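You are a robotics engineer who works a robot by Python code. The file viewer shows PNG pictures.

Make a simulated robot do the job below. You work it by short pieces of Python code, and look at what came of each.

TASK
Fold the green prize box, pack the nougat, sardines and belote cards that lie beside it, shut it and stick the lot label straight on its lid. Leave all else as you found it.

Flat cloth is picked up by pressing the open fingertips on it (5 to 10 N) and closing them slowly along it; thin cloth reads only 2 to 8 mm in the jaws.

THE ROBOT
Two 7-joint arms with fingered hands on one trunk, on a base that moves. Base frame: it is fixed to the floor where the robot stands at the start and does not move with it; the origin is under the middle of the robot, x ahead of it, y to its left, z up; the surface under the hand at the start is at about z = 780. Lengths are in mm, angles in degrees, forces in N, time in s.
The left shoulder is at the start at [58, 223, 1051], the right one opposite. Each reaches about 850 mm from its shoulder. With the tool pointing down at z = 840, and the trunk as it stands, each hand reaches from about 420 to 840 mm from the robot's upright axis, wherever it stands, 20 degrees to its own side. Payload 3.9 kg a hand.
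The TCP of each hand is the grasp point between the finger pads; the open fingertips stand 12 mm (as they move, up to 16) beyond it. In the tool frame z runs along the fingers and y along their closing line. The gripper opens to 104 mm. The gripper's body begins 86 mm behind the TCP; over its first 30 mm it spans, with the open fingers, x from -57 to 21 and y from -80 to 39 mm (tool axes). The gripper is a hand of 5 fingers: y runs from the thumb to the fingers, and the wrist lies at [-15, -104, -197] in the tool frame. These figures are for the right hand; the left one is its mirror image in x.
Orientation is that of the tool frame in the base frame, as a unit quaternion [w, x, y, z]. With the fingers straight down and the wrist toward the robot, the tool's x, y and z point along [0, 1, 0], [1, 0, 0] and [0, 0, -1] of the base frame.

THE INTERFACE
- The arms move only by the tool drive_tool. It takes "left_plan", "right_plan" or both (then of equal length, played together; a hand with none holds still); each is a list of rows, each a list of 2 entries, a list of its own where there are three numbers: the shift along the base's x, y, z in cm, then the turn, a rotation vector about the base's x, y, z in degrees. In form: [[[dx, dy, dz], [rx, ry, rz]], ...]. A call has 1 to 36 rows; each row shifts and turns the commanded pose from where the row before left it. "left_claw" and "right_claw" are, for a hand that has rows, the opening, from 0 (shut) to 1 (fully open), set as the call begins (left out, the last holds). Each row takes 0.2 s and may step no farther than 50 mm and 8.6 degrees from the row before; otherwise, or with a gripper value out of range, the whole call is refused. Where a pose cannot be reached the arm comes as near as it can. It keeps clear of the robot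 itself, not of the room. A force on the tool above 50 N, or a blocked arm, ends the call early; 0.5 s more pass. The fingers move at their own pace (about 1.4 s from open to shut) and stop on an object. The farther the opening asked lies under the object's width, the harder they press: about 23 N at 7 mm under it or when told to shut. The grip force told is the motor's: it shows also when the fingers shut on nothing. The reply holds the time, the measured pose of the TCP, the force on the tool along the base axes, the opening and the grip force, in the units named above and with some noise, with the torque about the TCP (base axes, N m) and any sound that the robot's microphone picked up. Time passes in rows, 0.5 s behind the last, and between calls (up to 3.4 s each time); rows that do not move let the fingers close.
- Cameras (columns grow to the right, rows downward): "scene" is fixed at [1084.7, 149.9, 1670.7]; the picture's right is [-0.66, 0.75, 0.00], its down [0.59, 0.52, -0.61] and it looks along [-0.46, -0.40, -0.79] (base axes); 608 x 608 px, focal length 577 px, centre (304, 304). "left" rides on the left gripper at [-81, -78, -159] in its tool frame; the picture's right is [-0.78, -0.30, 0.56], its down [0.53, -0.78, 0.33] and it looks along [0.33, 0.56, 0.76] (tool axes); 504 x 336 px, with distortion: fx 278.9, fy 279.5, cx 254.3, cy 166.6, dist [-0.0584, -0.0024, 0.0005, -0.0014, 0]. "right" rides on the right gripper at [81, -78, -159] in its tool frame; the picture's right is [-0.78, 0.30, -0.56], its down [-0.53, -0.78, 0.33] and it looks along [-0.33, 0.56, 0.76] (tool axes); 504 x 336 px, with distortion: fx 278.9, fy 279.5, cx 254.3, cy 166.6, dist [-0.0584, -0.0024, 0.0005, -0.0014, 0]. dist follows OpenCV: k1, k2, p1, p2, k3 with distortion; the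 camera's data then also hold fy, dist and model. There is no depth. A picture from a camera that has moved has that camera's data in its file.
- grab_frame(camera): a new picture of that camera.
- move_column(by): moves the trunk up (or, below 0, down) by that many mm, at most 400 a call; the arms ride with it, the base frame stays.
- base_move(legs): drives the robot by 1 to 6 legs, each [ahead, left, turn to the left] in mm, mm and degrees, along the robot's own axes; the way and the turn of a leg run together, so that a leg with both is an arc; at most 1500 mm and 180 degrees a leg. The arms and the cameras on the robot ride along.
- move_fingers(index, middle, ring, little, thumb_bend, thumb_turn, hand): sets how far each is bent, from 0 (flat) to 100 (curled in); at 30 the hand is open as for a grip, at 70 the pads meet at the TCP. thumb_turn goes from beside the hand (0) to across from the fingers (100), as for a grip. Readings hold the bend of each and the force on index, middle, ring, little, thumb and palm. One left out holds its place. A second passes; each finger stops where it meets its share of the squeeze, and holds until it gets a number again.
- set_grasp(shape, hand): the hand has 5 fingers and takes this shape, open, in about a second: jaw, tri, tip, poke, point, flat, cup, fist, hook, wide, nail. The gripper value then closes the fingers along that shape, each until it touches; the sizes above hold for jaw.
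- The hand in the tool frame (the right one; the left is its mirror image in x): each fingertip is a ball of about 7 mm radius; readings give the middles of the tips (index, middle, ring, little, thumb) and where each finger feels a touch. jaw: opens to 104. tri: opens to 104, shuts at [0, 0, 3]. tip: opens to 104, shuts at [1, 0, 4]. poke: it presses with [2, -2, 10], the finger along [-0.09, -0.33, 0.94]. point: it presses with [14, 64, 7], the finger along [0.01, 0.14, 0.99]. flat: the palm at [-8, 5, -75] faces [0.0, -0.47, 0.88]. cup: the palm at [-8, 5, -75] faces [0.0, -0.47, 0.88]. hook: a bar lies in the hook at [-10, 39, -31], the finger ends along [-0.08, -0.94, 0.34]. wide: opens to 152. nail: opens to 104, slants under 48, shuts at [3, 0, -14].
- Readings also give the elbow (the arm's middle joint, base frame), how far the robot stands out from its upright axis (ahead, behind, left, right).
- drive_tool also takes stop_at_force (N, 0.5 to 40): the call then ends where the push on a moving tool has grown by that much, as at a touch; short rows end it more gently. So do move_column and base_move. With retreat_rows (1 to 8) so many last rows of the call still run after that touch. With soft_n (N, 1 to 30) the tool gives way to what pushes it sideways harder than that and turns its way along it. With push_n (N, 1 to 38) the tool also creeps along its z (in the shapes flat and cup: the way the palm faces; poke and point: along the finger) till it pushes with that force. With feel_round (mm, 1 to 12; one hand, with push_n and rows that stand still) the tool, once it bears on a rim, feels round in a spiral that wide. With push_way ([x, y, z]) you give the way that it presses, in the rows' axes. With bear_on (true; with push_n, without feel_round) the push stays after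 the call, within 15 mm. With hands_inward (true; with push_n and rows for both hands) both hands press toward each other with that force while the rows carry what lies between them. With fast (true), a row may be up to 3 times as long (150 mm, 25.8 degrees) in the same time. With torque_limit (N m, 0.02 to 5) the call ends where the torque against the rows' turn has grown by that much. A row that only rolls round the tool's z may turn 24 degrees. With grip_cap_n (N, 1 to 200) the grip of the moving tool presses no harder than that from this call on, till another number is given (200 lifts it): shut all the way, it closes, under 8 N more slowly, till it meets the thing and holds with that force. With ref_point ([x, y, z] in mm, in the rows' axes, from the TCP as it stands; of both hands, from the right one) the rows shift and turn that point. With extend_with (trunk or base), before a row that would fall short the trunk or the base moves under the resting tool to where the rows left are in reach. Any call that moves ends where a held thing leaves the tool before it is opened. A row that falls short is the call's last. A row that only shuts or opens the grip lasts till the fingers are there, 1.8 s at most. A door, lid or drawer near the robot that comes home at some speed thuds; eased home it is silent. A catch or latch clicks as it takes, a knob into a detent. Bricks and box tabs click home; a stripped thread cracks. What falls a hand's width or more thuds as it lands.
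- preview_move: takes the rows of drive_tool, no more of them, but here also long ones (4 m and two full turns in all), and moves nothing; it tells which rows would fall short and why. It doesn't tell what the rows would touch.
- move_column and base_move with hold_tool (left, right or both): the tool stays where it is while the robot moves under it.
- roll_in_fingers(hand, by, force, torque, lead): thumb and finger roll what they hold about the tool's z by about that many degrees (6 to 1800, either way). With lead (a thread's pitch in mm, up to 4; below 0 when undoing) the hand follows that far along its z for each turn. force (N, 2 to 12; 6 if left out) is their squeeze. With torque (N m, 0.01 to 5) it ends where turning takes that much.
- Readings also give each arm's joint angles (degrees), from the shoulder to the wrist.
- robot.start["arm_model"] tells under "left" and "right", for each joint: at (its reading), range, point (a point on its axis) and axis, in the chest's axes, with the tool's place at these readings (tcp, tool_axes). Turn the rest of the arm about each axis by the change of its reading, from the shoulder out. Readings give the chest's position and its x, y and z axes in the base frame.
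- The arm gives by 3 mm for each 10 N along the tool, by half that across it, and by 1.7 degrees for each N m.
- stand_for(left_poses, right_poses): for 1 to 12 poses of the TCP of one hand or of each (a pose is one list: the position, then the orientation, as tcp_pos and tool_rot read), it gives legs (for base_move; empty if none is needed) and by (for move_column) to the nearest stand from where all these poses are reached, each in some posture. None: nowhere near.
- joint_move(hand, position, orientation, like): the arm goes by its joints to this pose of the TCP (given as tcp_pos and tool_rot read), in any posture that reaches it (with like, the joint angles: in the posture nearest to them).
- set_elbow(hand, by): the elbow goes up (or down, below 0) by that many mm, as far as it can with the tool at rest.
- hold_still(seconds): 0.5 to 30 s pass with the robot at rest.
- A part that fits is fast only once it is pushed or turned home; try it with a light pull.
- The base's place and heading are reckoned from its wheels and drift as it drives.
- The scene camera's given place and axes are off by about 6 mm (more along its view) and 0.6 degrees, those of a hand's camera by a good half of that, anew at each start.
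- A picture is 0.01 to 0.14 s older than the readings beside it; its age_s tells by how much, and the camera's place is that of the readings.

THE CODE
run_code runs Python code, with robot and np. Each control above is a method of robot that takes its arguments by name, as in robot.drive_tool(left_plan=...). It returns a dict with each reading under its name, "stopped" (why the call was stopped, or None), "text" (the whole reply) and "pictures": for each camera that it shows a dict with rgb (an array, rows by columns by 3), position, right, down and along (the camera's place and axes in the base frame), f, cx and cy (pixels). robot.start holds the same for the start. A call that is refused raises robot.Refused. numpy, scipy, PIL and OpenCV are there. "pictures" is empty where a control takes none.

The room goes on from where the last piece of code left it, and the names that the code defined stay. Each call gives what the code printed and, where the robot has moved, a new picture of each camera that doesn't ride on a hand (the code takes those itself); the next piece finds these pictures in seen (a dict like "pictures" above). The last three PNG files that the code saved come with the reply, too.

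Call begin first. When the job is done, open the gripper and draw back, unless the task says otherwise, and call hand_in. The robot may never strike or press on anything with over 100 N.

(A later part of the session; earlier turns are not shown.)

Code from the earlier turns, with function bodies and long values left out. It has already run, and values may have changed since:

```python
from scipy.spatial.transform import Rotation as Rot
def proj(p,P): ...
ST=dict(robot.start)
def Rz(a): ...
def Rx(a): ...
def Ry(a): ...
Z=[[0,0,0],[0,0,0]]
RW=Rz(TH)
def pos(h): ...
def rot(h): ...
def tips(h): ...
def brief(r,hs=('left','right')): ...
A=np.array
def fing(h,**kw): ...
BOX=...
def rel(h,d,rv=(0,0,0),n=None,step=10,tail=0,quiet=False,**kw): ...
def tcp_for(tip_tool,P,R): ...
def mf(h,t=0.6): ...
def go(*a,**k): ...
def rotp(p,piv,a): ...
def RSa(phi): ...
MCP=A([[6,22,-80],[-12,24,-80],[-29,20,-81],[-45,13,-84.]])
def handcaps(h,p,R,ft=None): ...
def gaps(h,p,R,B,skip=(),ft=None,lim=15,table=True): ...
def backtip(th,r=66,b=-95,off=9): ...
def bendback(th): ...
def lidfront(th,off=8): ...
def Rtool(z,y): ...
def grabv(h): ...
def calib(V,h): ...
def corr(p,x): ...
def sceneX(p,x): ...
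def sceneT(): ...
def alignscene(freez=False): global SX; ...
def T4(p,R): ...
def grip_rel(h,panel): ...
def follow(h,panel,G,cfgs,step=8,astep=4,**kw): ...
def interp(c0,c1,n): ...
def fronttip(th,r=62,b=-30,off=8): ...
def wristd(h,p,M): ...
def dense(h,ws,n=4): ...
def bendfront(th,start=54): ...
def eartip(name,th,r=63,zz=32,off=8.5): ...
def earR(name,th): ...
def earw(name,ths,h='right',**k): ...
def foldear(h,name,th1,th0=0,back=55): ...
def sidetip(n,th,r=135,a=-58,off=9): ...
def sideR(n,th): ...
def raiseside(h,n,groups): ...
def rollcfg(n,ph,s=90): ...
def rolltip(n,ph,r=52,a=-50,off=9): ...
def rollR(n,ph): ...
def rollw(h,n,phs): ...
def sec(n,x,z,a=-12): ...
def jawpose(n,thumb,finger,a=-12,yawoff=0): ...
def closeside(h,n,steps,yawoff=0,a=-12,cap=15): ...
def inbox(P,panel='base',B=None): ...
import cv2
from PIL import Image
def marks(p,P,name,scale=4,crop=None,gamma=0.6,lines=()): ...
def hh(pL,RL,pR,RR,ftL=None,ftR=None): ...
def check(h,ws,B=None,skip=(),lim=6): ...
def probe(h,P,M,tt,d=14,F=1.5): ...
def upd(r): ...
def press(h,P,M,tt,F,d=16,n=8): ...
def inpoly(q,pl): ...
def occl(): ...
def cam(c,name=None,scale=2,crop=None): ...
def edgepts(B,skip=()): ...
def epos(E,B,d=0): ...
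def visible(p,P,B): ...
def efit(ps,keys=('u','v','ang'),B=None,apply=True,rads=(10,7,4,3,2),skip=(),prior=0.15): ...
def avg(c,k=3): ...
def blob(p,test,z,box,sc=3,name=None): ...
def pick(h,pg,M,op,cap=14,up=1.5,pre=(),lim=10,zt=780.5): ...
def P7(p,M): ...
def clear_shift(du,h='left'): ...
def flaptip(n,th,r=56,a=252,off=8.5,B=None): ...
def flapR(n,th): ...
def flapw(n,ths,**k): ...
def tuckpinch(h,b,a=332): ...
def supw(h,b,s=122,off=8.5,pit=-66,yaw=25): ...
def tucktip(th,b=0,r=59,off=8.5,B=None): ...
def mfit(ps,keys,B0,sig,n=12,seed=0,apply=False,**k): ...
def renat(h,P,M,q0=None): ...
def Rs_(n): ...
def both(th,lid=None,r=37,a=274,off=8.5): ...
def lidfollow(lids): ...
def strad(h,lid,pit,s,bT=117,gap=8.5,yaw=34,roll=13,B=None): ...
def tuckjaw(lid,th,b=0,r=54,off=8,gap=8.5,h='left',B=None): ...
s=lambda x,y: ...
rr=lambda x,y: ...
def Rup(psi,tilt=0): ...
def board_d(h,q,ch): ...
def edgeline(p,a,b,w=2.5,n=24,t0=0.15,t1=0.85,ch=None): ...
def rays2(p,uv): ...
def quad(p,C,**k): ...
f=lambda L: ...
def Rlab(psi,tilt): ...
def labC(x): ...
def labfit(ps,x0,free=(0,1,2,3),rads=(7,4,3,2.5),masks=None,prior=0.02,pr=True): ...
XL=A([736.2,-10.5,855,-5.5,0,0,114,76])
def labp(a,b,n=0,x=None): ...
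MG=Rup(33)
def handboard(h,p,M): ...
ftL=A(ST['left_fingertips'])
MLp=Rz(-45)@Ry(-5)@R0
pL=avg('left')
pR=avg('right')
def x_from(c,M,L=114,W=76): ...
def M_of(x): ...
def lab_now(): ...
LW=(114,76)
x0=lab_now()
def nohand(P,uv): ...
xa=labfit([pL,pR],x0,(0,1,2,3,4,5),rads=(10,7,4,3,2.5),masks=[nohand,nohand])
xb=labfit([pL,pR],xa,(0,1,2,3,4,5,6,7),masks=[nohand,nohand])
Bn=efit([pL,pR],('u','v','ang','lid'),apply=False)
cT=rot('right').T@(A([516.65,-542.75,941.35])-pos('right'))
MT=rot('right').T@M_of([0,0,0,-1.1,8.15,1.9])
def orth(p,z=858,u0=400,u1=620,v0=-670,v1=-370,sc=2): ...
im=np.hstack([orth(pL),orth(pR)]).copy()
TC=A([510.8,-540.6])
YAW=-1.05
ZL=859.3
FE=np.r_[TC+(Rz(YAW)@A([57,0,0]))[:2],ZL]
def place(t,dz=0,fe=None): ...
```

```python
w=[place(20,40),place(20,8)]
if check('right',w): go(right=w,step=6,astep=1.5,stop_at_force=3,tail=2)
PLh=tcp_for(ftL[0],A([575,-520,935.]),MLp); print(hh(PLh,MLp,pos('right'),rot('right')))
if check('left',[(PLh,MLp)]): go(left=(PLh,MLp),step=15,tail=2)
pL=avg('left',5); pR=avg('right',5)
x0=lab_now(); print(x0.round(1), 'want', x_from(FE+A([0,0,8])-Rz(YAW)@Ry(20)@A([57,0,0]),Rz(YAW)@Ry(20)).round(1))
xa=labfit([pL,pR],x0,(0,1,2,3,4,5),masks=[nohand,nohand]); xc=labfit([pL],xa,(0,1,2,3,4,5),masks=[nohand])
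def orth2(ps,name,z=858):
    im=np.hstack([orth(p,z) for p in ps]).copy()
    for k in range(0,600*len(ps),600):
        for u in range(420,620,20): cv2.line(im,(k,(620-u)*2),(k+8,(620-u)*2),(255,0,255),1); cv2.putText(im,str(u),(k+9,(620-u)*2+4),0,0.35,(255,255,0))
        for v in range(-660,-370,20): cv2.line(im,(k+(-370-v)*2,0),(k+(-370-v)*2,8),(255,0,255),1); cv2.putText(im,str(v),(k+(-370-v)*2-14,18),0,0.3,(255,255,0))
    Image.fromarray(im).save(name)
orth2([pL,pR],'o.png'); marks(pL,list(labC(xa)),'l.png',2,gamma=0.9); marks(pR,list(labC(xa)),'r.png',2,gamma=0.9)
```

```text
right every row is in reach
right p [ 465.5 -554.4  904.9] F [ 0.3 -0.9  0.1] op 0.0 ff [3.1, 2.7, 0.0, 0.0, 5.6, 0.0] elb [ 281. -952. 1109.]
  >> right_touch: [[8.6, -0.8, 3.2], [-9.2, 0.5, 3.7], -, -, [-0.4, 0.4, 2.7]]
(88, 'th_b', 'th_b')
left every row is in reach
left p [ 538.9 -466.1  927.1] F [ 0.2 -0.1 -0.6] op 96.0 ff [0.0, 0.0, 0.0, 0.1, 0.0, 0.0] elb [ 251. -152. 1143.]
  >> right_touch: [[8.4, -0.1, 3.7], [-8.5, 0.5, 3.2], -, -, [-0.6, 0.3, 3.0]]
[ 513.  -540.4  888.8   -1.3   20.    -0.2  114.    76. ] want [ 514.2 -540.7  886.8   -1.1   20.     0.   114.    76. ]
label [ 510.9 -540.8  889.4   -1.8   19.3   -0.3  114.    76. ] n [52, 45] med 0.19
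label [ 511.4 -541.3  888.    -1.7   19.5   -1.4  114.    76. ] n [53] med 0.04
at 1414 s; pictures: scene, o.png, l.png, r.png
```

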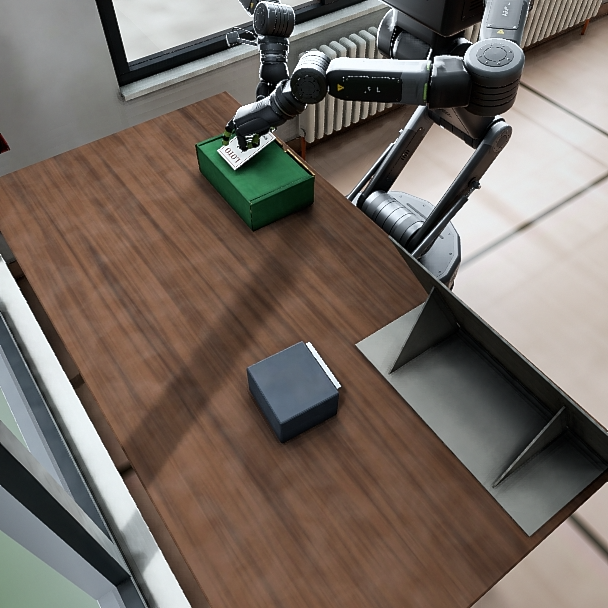

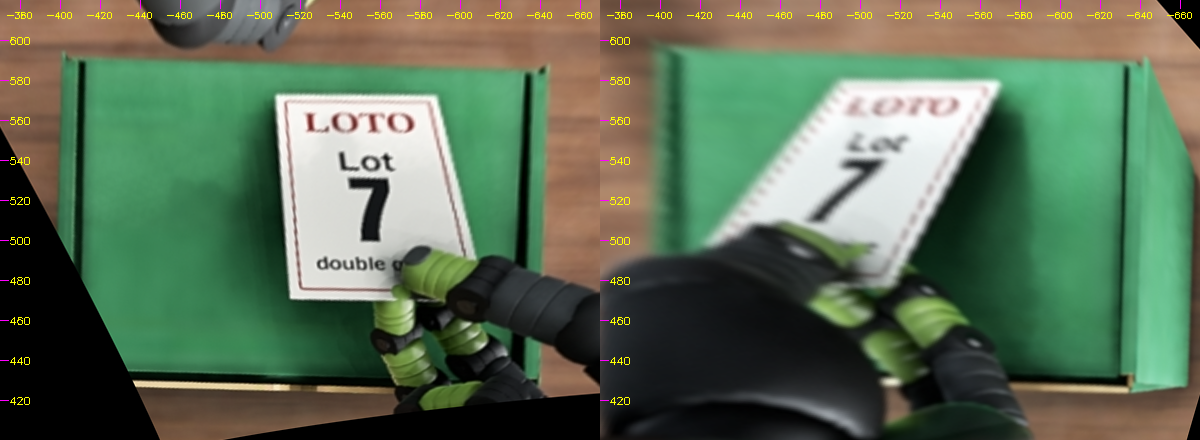

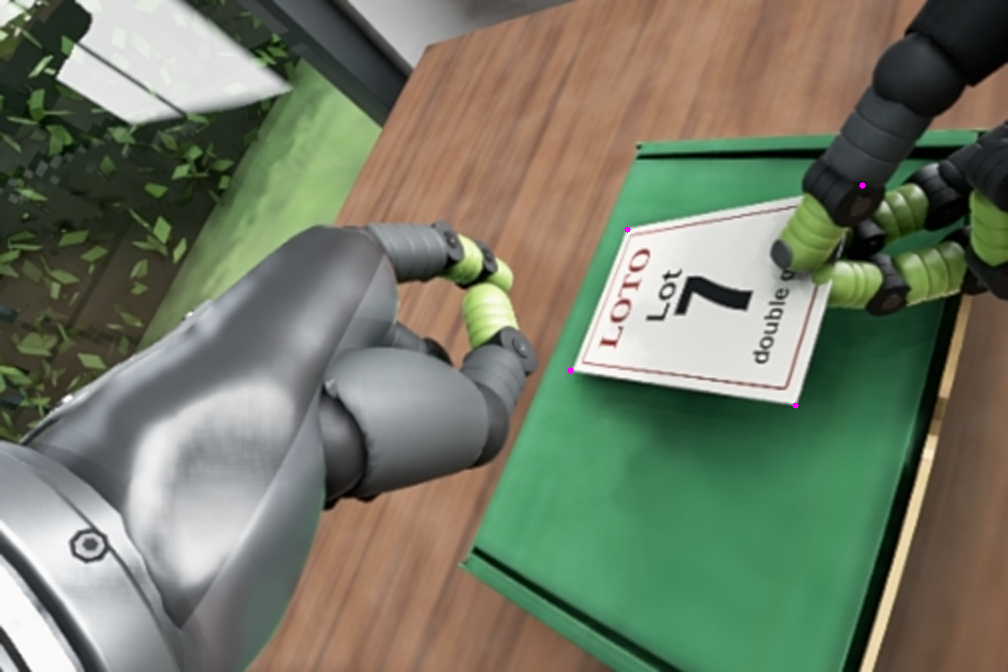

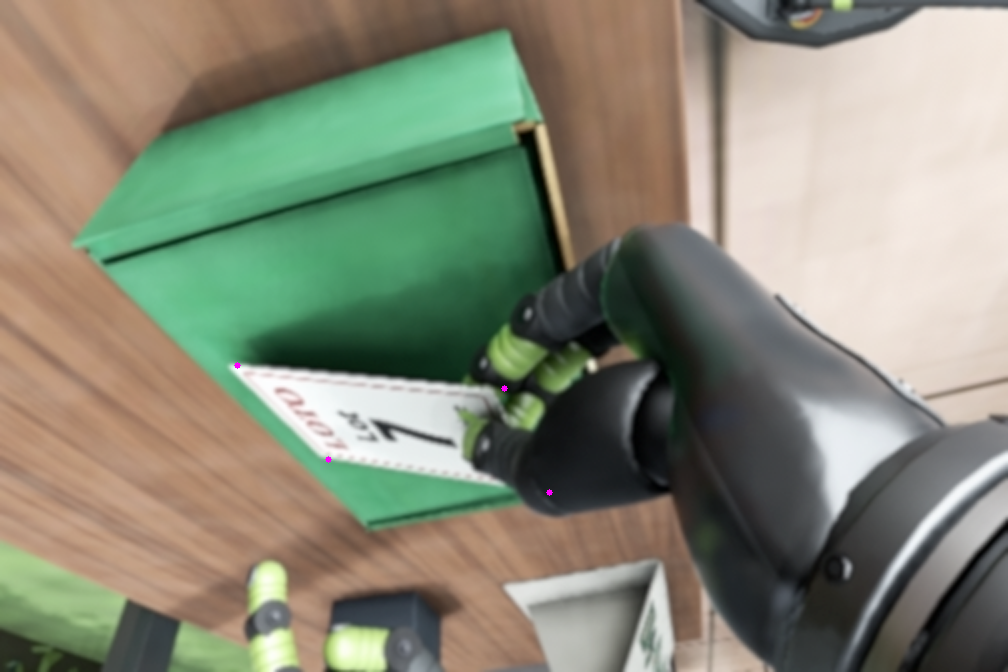

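```python
def fe_now(): 
    x=lab_now(); return labp(57,0,0,x)
fe=fe_now(); d=fe-pos('right')
r=upd(robot.drive_tool(right_plan=[[list(RW@A([0.03,0.08,0])/3),[0,0,0.2]]]*3+[[[0,0,-0.115],[0,0,0]]]*6+[Z]*2,ref_point=list(map(float,RW@d)),stop_at_force=2)); brief(r,['right'])
pL=avg('left',4); pR=avg('right',4)
xa=labfit([pL,pR],lab_now(),(0,1,2,3,4,5),masks=[nohand,nohand]); xc=labfit([pL],xa,(0,1,2,3,4,5),masks=[nohand])
print(labC(xa).round(1)); print(labC(xc).round(1))
orth2([pL,pR],'o.png',859); marks(pL,[],'l.png',4,crop=(220,50,504,260),gamma=0.9)
```

```text
right p [ 465.9 -553.9  897.5] F [ 0.6 -0.2  1. ] op 0.0 ff [3.1, 2.6, 0.0, 0.0, 5.8, 0.0] elb [ 280. -952. 1109.]
  >> right_touch: [[8.5, 0.2, 2.7], [-9.1, 0.5, 3.4], -, -, [0.2, 0.1, 3.7]]
label [ 511.9 -540.9  882.2   -1.3   19.4   -0.4  114.    76. ] n [52, 45] med 0.26
label [ 512.1 -541.1  881.4   -1.2   19.7   -1.3  114.    76. ] n [52] med 0.04
[[ 457.3 -577.7  901.4]
 [ 564.9 -580.1  863.6]
 [ 566.4 -504.1  863.1]
 [ 458.9 -501.7  900.9]]
[[ 457.9 -578.   901.5]
 [ 565.2 -580.2  863. ]
 [ 566.2 -504.3  861.4]
 [ 458.9 -502.   899.8]]
at 1419 s; pictures: scene, o.png, l.png
```

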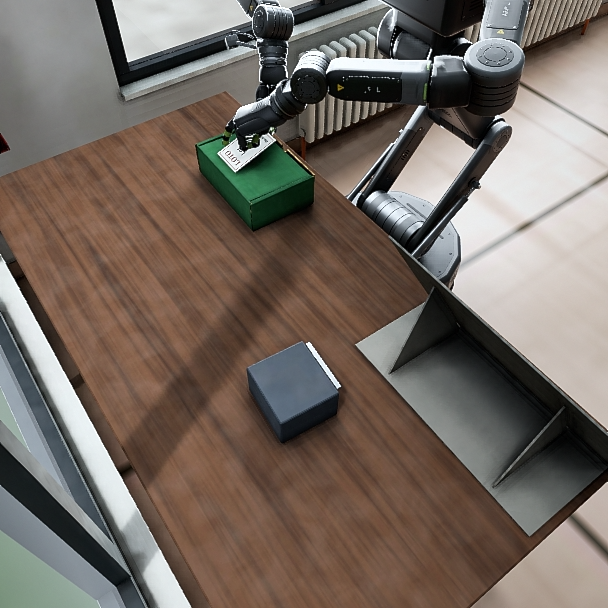

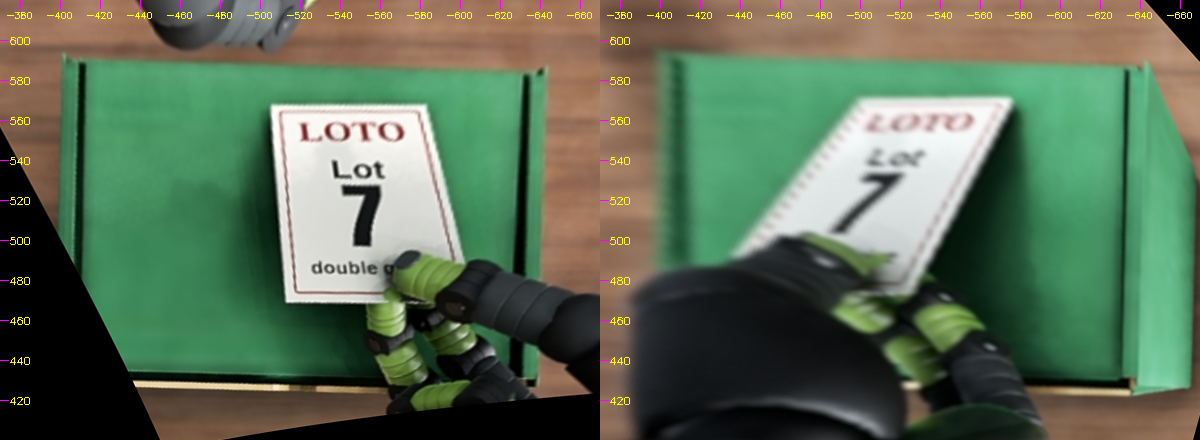

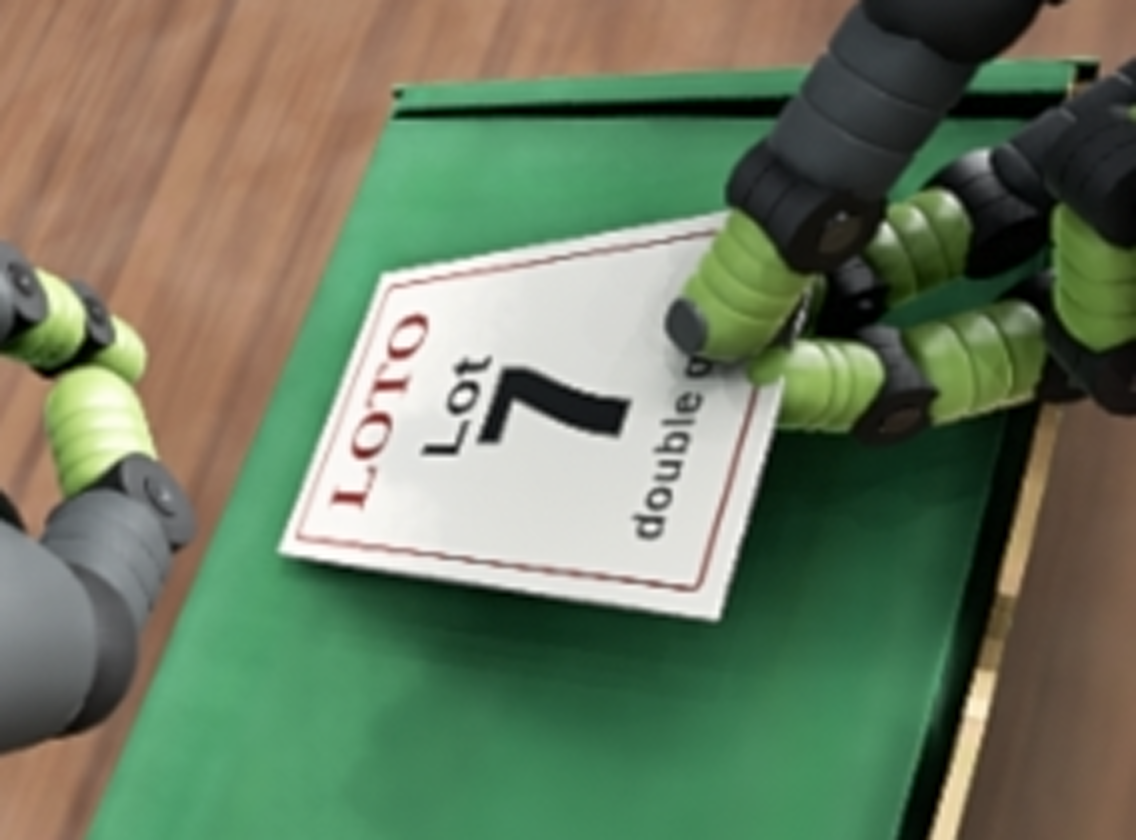

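```python
r=rel('right',[0,0,-4.5],n=6,stop_at_force=2,tail=2)
pL=avg('left',3); pR=avg('right',3)
xa=labfit([pL,pR],lab_now(),(0,1,2,3,4,5),masks=[nohand,nohand]); xc=labfit([pL],xa,(0,1,2,3,4,5),masks=[nohand])
print(labC(xa).round(1)); orth2([pL,pR],'o.png',859)
PIN=labp(57-8,0,7.5,xa); print('pin',PIN)
PLh=tcp_for(ftL[0],PIN+A([0,0,15]),MLp); print(hh(tcp_for(ftL[0],PIN,MLp),MLp,pos('right'),rot('right')))
if check('left',[(PLh,MLp)],lim=4): go(left=(PLh,MLp),step=8,stop_at_force=2,tail=2)
pL2=avg('left',3); pR2=avg('right',3); print(tips('left')[0])
marks(pL2,[PIN,labp(49,0,0,xa),tips('left')[0]],'l.png',4,crop=(180,30,464,240),gamma=0.9); marks(pR2,[PIN,labp(49,0,0,xa),tips('left')[0]],'r.png',4,crop=(60,120,330,300),gamma=0.9)
```

```text
right p [ 465.1 -553.5  893.7] F [ 0.4 -0.2  0.3] op 0.0 ff [3.0, 2.9, 0.0, 0.0, 6.0, 0.0] elb [ 278. -950. 1102.]
  >> right_touch: [[8.5, 0.1, 2.9], [-8.7, -0.4, 3.4], -, -, [0.3, 0.5, 2.9]]
label [ 511.9 -540.2  878.2   -1.4   17.7    0.4  114.    76. ] n [53, 46] med 0.42
label [ 511.8 -540.2  877.9   -1.3   18.3   -0.8  114.    76. ] n [53] med 0.03
[[ 456.6 -576.9  895.2]
 [ 565.2 -579.5  860.6]
 [ 567.2 -503.6  861.2]
 [ 458.6 -501.   895.8]]
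pin [ 560.8 -541.5  870.4]
(52, 'th_b', 'th_b')
left every row is in reach
left p [ 525.8 -486.1  879. ] F [-0.2 -0.1  0.4] op 96.0 ff [0.1, 0.1, 0.0, 0.0, 0.0, 0.0] elb [ 254. -165. 1123.]
  >> right_touch: [[9.4, 0.5, 3.2], [-9.3, 0.0, 3.0], -, -, [-0.1, 0.2, 3.4]]
[ 560.1 -539.1  884.1]
at 1428 s; pictures: scene, o.png, l.png, r.png
```

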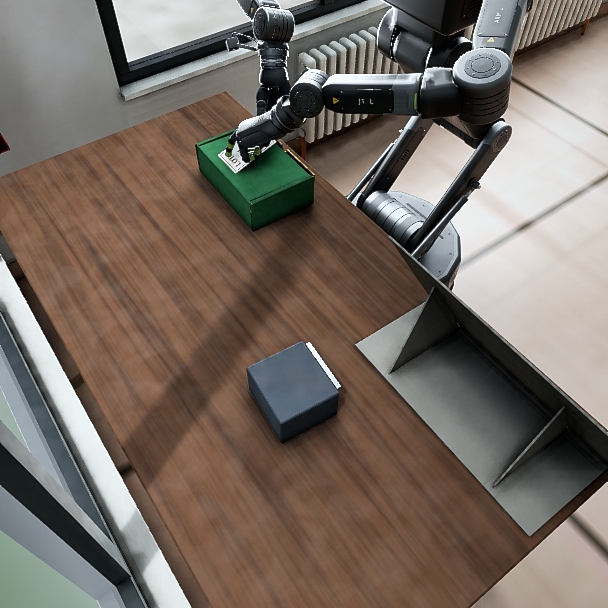

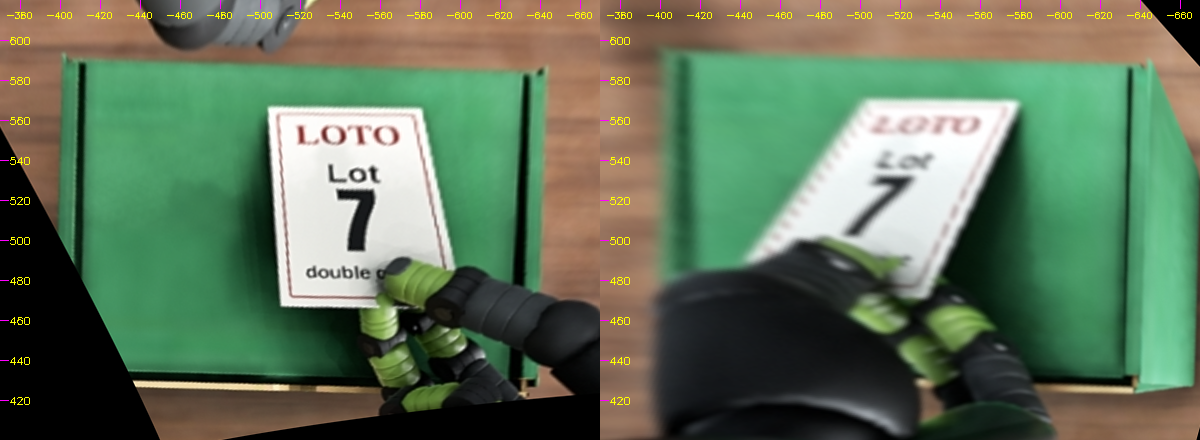

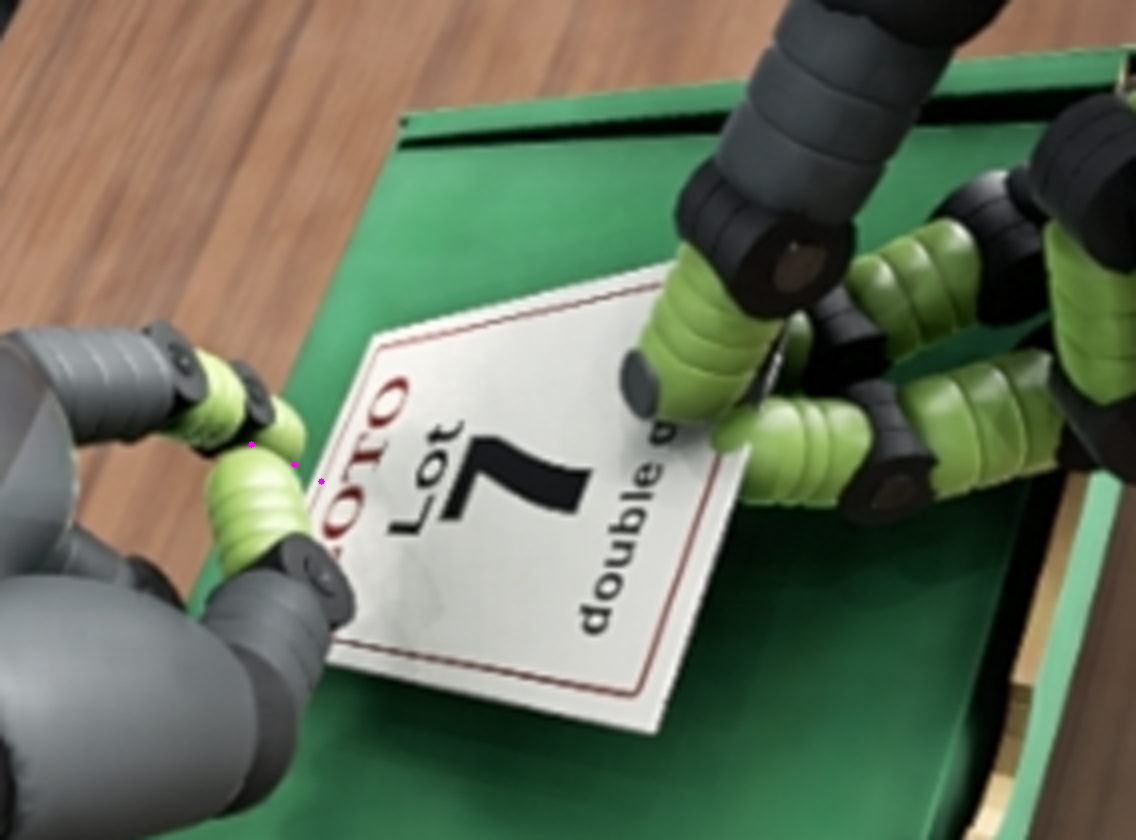

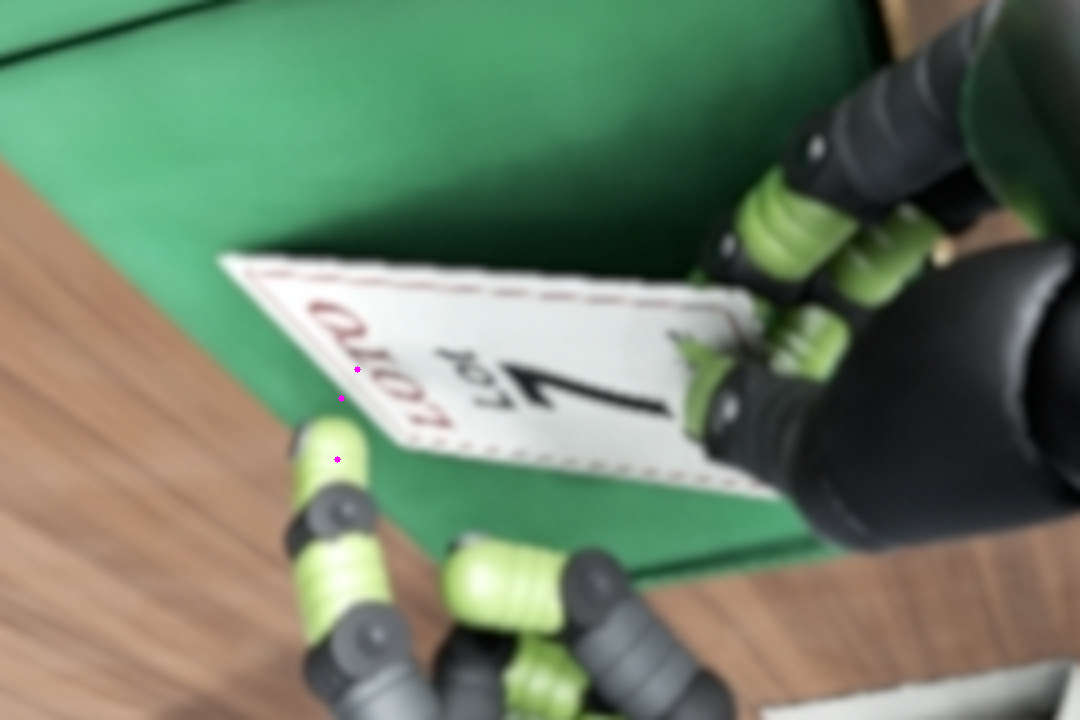

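```python
rel('left',[2.5,-0.5,-6],n=3,quiet=True)
r=rel('left',[0,0,-14],step=1.0,stop_at_force=1.2); print(tips('left')[0])
r=rel('left',[0,0,0],n=6,push_n=2.5,push_way=[0,0,-1],bear_on=True); print(tips('left')[0]); print([l for l in r['text'].split('\n') if 'touch' in l or 'push' in l])
pL=avg('left',2); pR=avg('right',2); print(mf('left'),mf('right'))
noh2=lambda P,uv: nohand(P,uv)&(np.linalg.norm(P-tips('left')[0],axis=1)>20)
xa=labfit([pL,pR],xa,(0,1,2,3,4,5),masks=[noh2,noh2])
marks(pL,[],'l.png',4,crop=(180,30,464,240),gamma=0.9); marks(pR,[],'r.png',4,crop=(60,120,330,300),gamma=0.9); orth2([pL,pR],'o.png',859)
```

```text
left p [ 525.2 -487.9  863. ] F [-1.1  0.7  1.3] op 0.3 ff [1.4, 0.0, 0.1, 0.0, 0.0, 0.0] elb [ 253. -170. 1115.]
STOPPED: stopped in row 12 (left hand): the force on the tool changed by as much as was asked; the commanded pose now lies on the row's line, as far along as the tool got
  >> right_touch: [[8.9, -0.1, 2.7], [-8.9, 0.6, 2.2], -, -, [0.2, -0.1, 2.8]]
  >> stopped in row 12 (left hand): the force on the tool changed by as much as was asked; the commanded pose now lies on the row's line, as far along as the tool got
[ 560.4 -541.7  868.8]
left p [ 526.3 -487.2  861.4] F [1.  0.4 1.6] op 0.3 ff [2.0, 0.0, 0.0, 0.0, 0.0, 0.0] elb [ 255. -167. 1113.]
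  >> right_touch: [[9.1, -0.1, 3.3], [-8.9, -0.1, 4.2], -, -, [0.4, 0.4, 2.8]]
[ 561.4 -541.5  867.1]
['left_touch: [[-15.5, 61.3, 5.2], -, -, -, -]', 'right_touch: [[9.1, -0.1, 3.3], [-8.9, -0.1, 4.2], -, -, [0.4, 0.4, 2.8]]']
[ 0.3 -0.2  2.5] [-0.7  0.1 -0. ]
label [ 512.5 -540.7  877.6   -1.9   17.9    0.8  114.    76. ] n [28, 29] med 0.3
at 1435 s; pictures: scene, l.png, r.png, o.png
```

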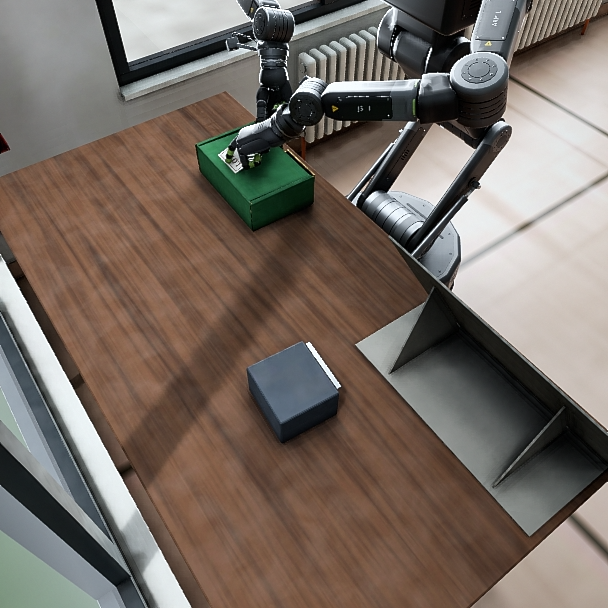

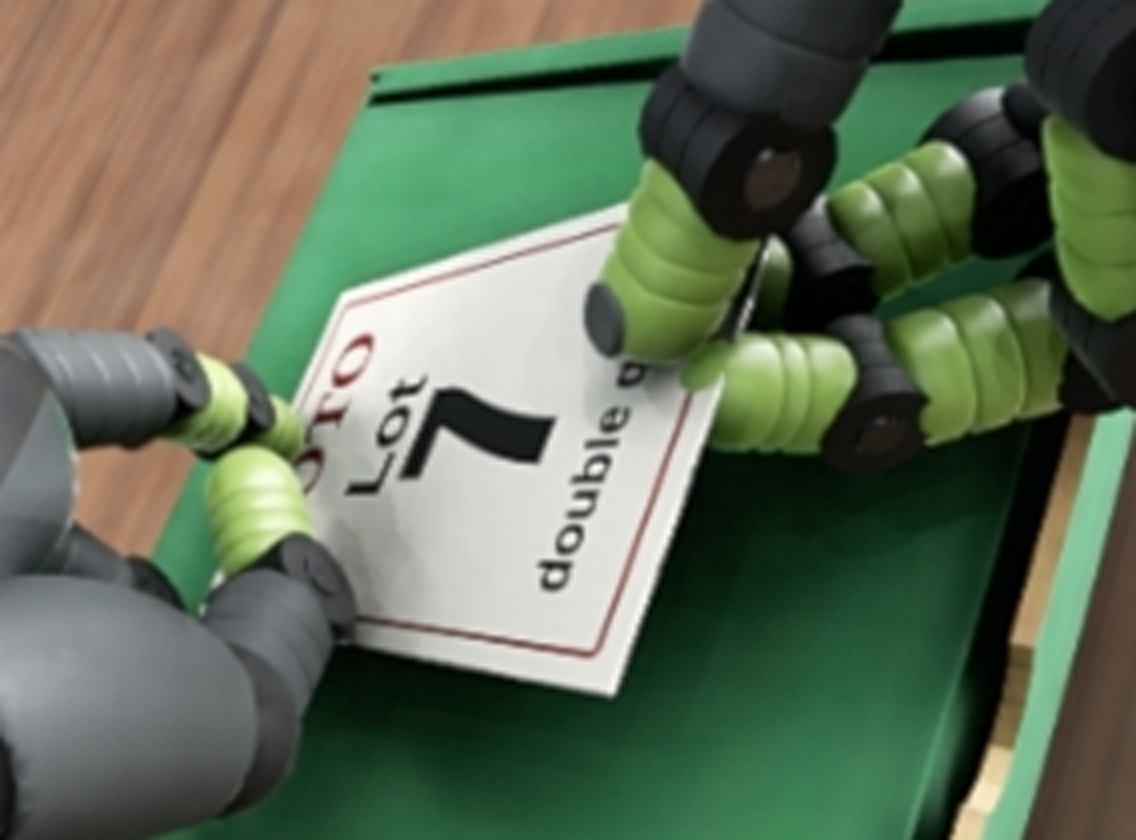

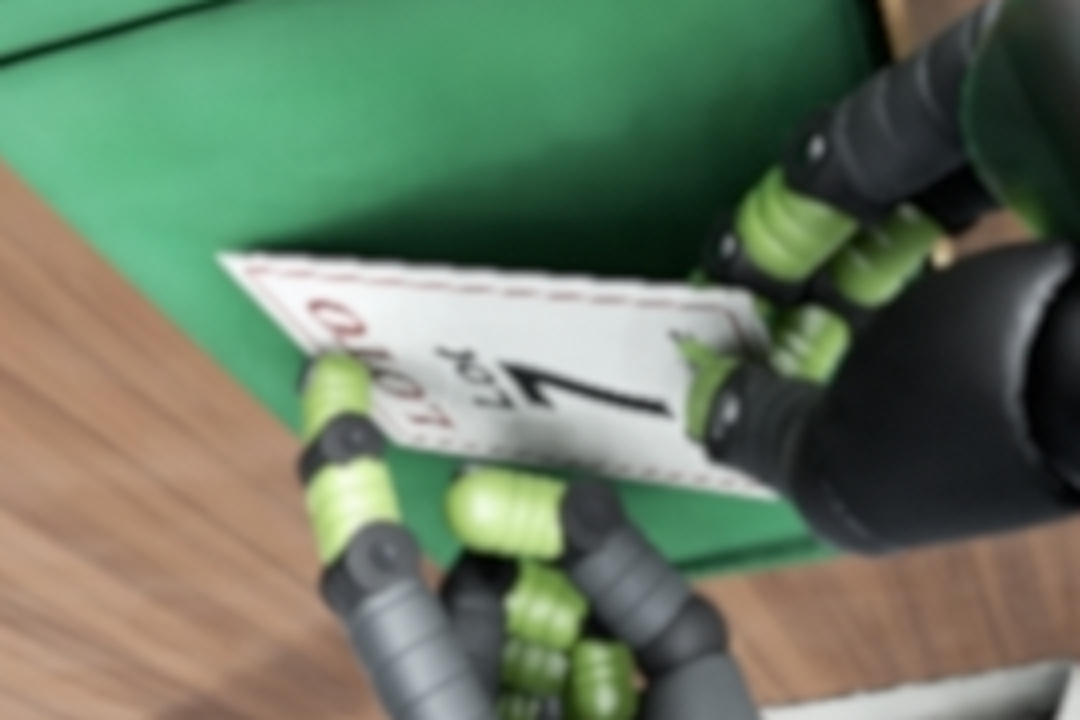

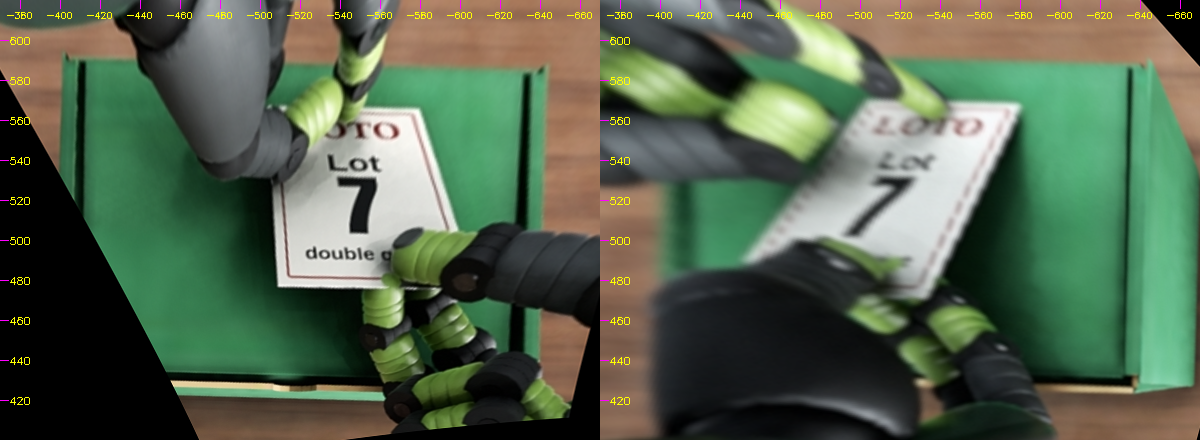

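```python
r=fing('right',thumb_bend=52); brief(r); print(A(ST['right_fingertips'])[[0,1,4]])
p0=pos('right'); M0=rot('right')
W=[(p0+A(d,float),M0) for d in [(-8,0,-2),(-16,0,-7),(-24,0,-11),(-42,0,-11)]]
for w in W: print(gaps('right',*w,BOX,lim=15,skip=('tuck','fL','fR','eFR','eFL','r2R','r2L')))
pL=cam('left'); pR=cam('right'); labfit([pL,pR],xa,(0,1,2,3,4,5),masks=[noh2,noh2])
marks(pL,[],'l.png',4,crop=(180,30,464,240),gamma=0.9); marks(pR,[],'r.png',4,crop=(60,120,330,300),gamma=0.9)
```

```text
left p [ 526.1 -487.1  861.4] F [ 0.8 -0.1  3.1] op 0.0 ff [2.8, 0.1, 0.0, 0.0, 0.0, 0.0] elb [ 255. -167. 1113.]
right p [ 465.  -553.5  893.8] F [0.1 0.2 0.7] op 19.6 ff [0.0, 0.0, 0.0, 0.0, 0.1, 0.0] elb [ 276. -947. 1104.]
[[  9.2   5.5   3.5]
 [ -8.5   5.9   2.9]
 [ -2.6 -27.1   4.2]]
[('front', 'f0a', 9), ('lid', 'f0a', 14)]
[('front', 'f0b', 7), ('lid', 'f0b', 12)]
[('front', 'f0b', 5), ('lid', 'f0b', 10)]
[('front', 'f0b', 9), ('lid', 'f0b', 14)]
label [ 512.7 -540.6  878.    -1.5   18.6    0.6  114.    76. ] n [24, 25] med 0.29
at 1437 s; pictures: scene, l.png, r.png
```

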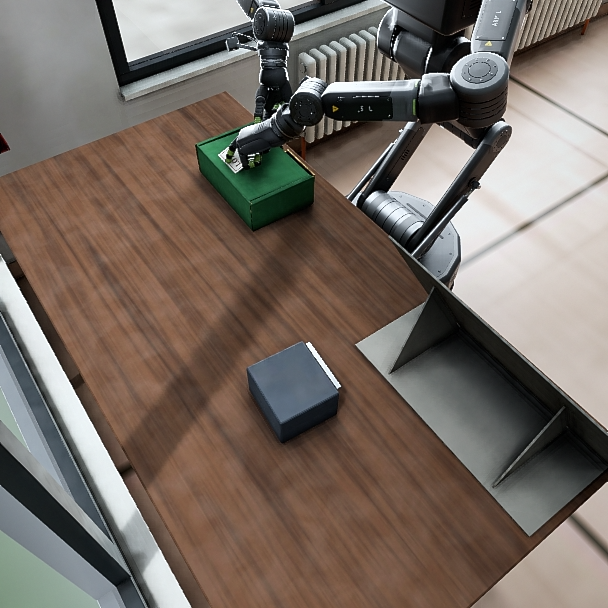

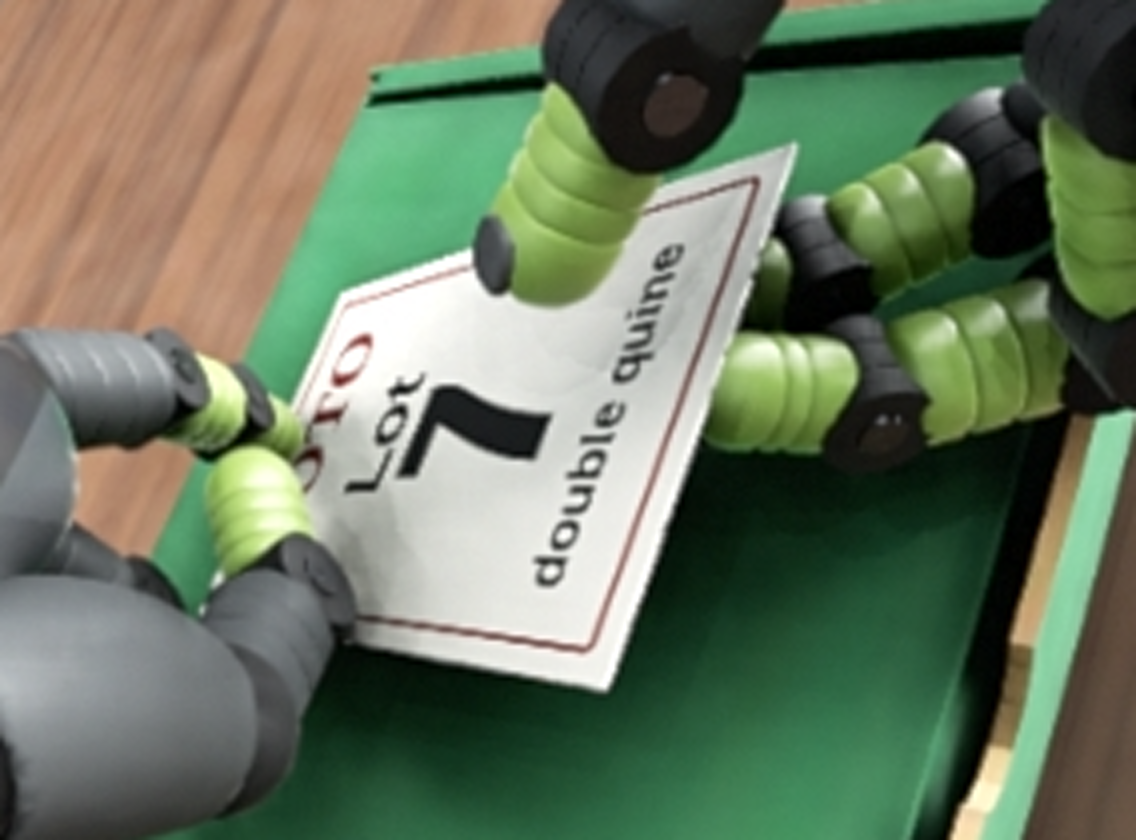

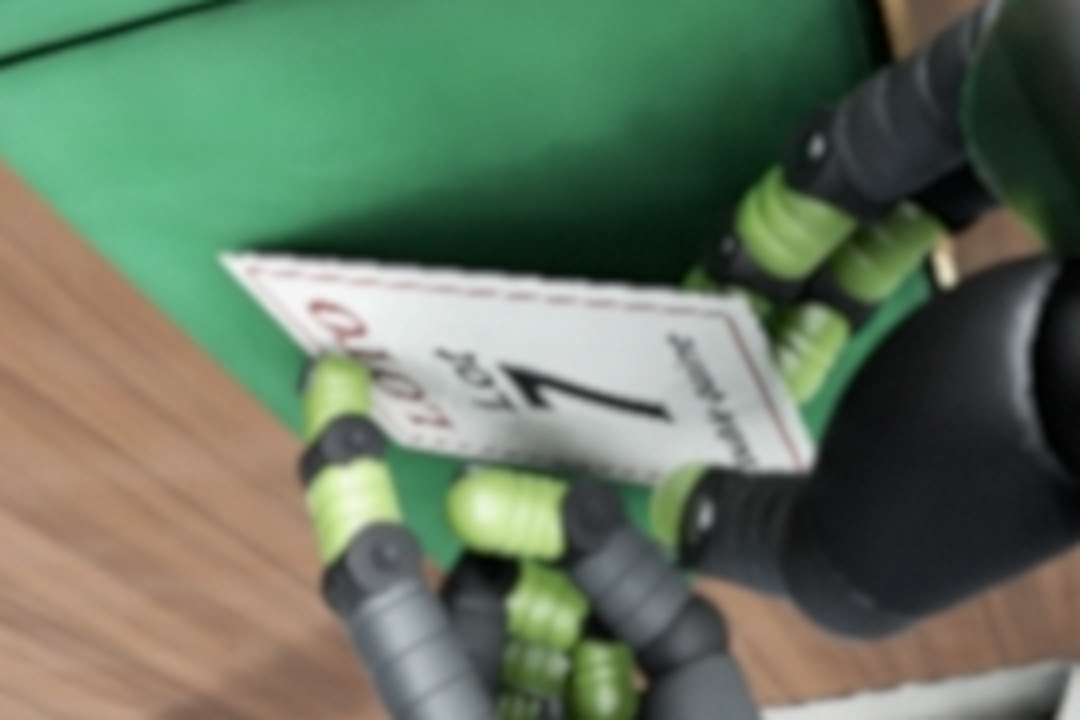

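```python
r=go(right=W[:2],step=1.5,stop_at_force=2,tail=1)
pL=cam('left'); pR=cam('right'); x1=labfit([pL],[511.5,-540.5,874,-1.4,14,0,114,76],(0,1,2,3,4,5),rads=(10,7,4,3,2.5),masks=[noh2]); print(mf('left'))
marks(pL,[],'l.png',4,crop=(180,30,464,240),gamma=0.9); marks(pR,[],'r.png',4,crop=(60,120,330,300),gamma=0.9)
```

```text
right p [ 450.  -554.1  887.9] F [-0.7 -0.3  0.7] op 23.0 ff [0.1, 0.0, 0.0, 0.0, 0.0, 0.0] elb [ 275. -953. 1098.]
label [ 510.7 -539.7  872.8   -1.3   13.8    0.   114.    76. ] n [27] med 0.04
[ 0.3 -0.7  2.6]
at 1440 s; pictures: scene, l.png, r.png
```

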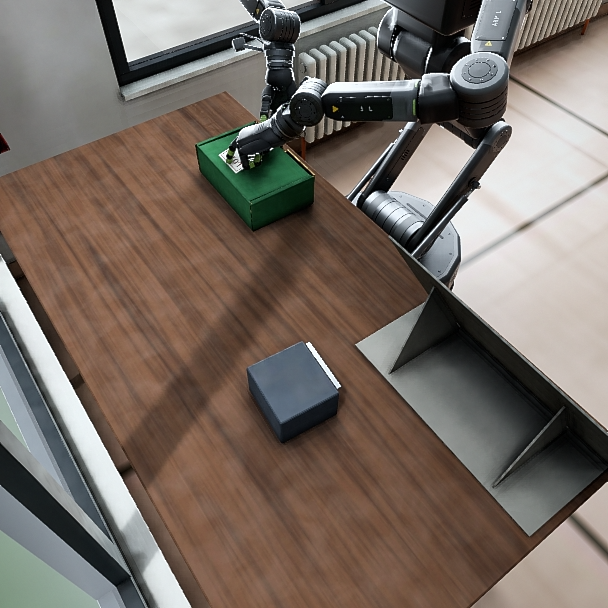

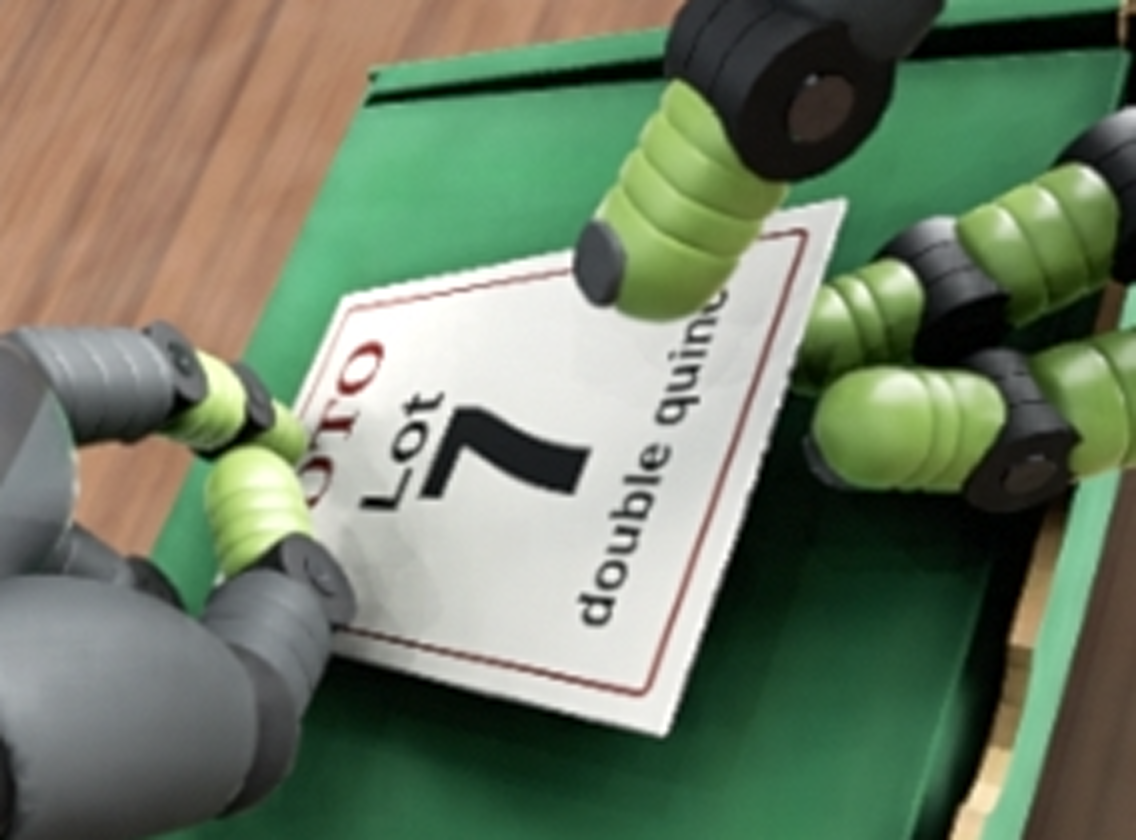

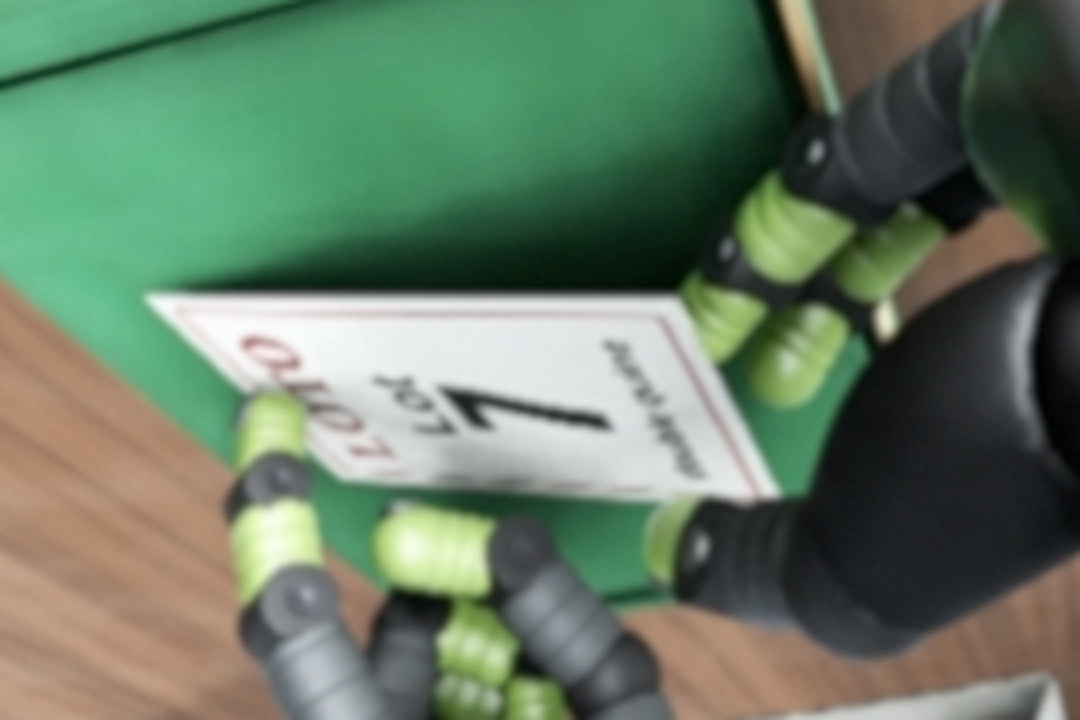

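```python
r=go(right=W[2:],step=1.8,stop_at_force=2,tail=2)
pL=avg('left',2); pR=avg('right',2); x1=labfit([pL,pR],[509.5,-540.5,859,-1.4,0,0,114,76],(0,1,2,3,4,5),rads=(10,7,4,3,2.5),masks=[noh2,noh2]); print(mf('left'))
marks(pL,[],'l.png',4,crop=(180,30,464,240),gamma=0.9); marks(pR,[],'r.png',4,crop=(30,90,330,300),gamma=0.9); orth2([pL,pR],'o.png',859)
```

```text
right p [ 422.5 -552.9  880.8] F [-0.   0.5 -0.4] op 24.3 ff [0.1, 0.1, 0.0, 0.0, 0.0, 0.1] elb [ 272. -957. 1088.]
label [ 507.2 -537.7  859.3   -1.    -1.9    1.7  114.    76. ] n [43, 37] med 0.28
[-0.4 -0.1  1.7]
at 1446 s; pictures: scene, l.png, r.png, o.png
```

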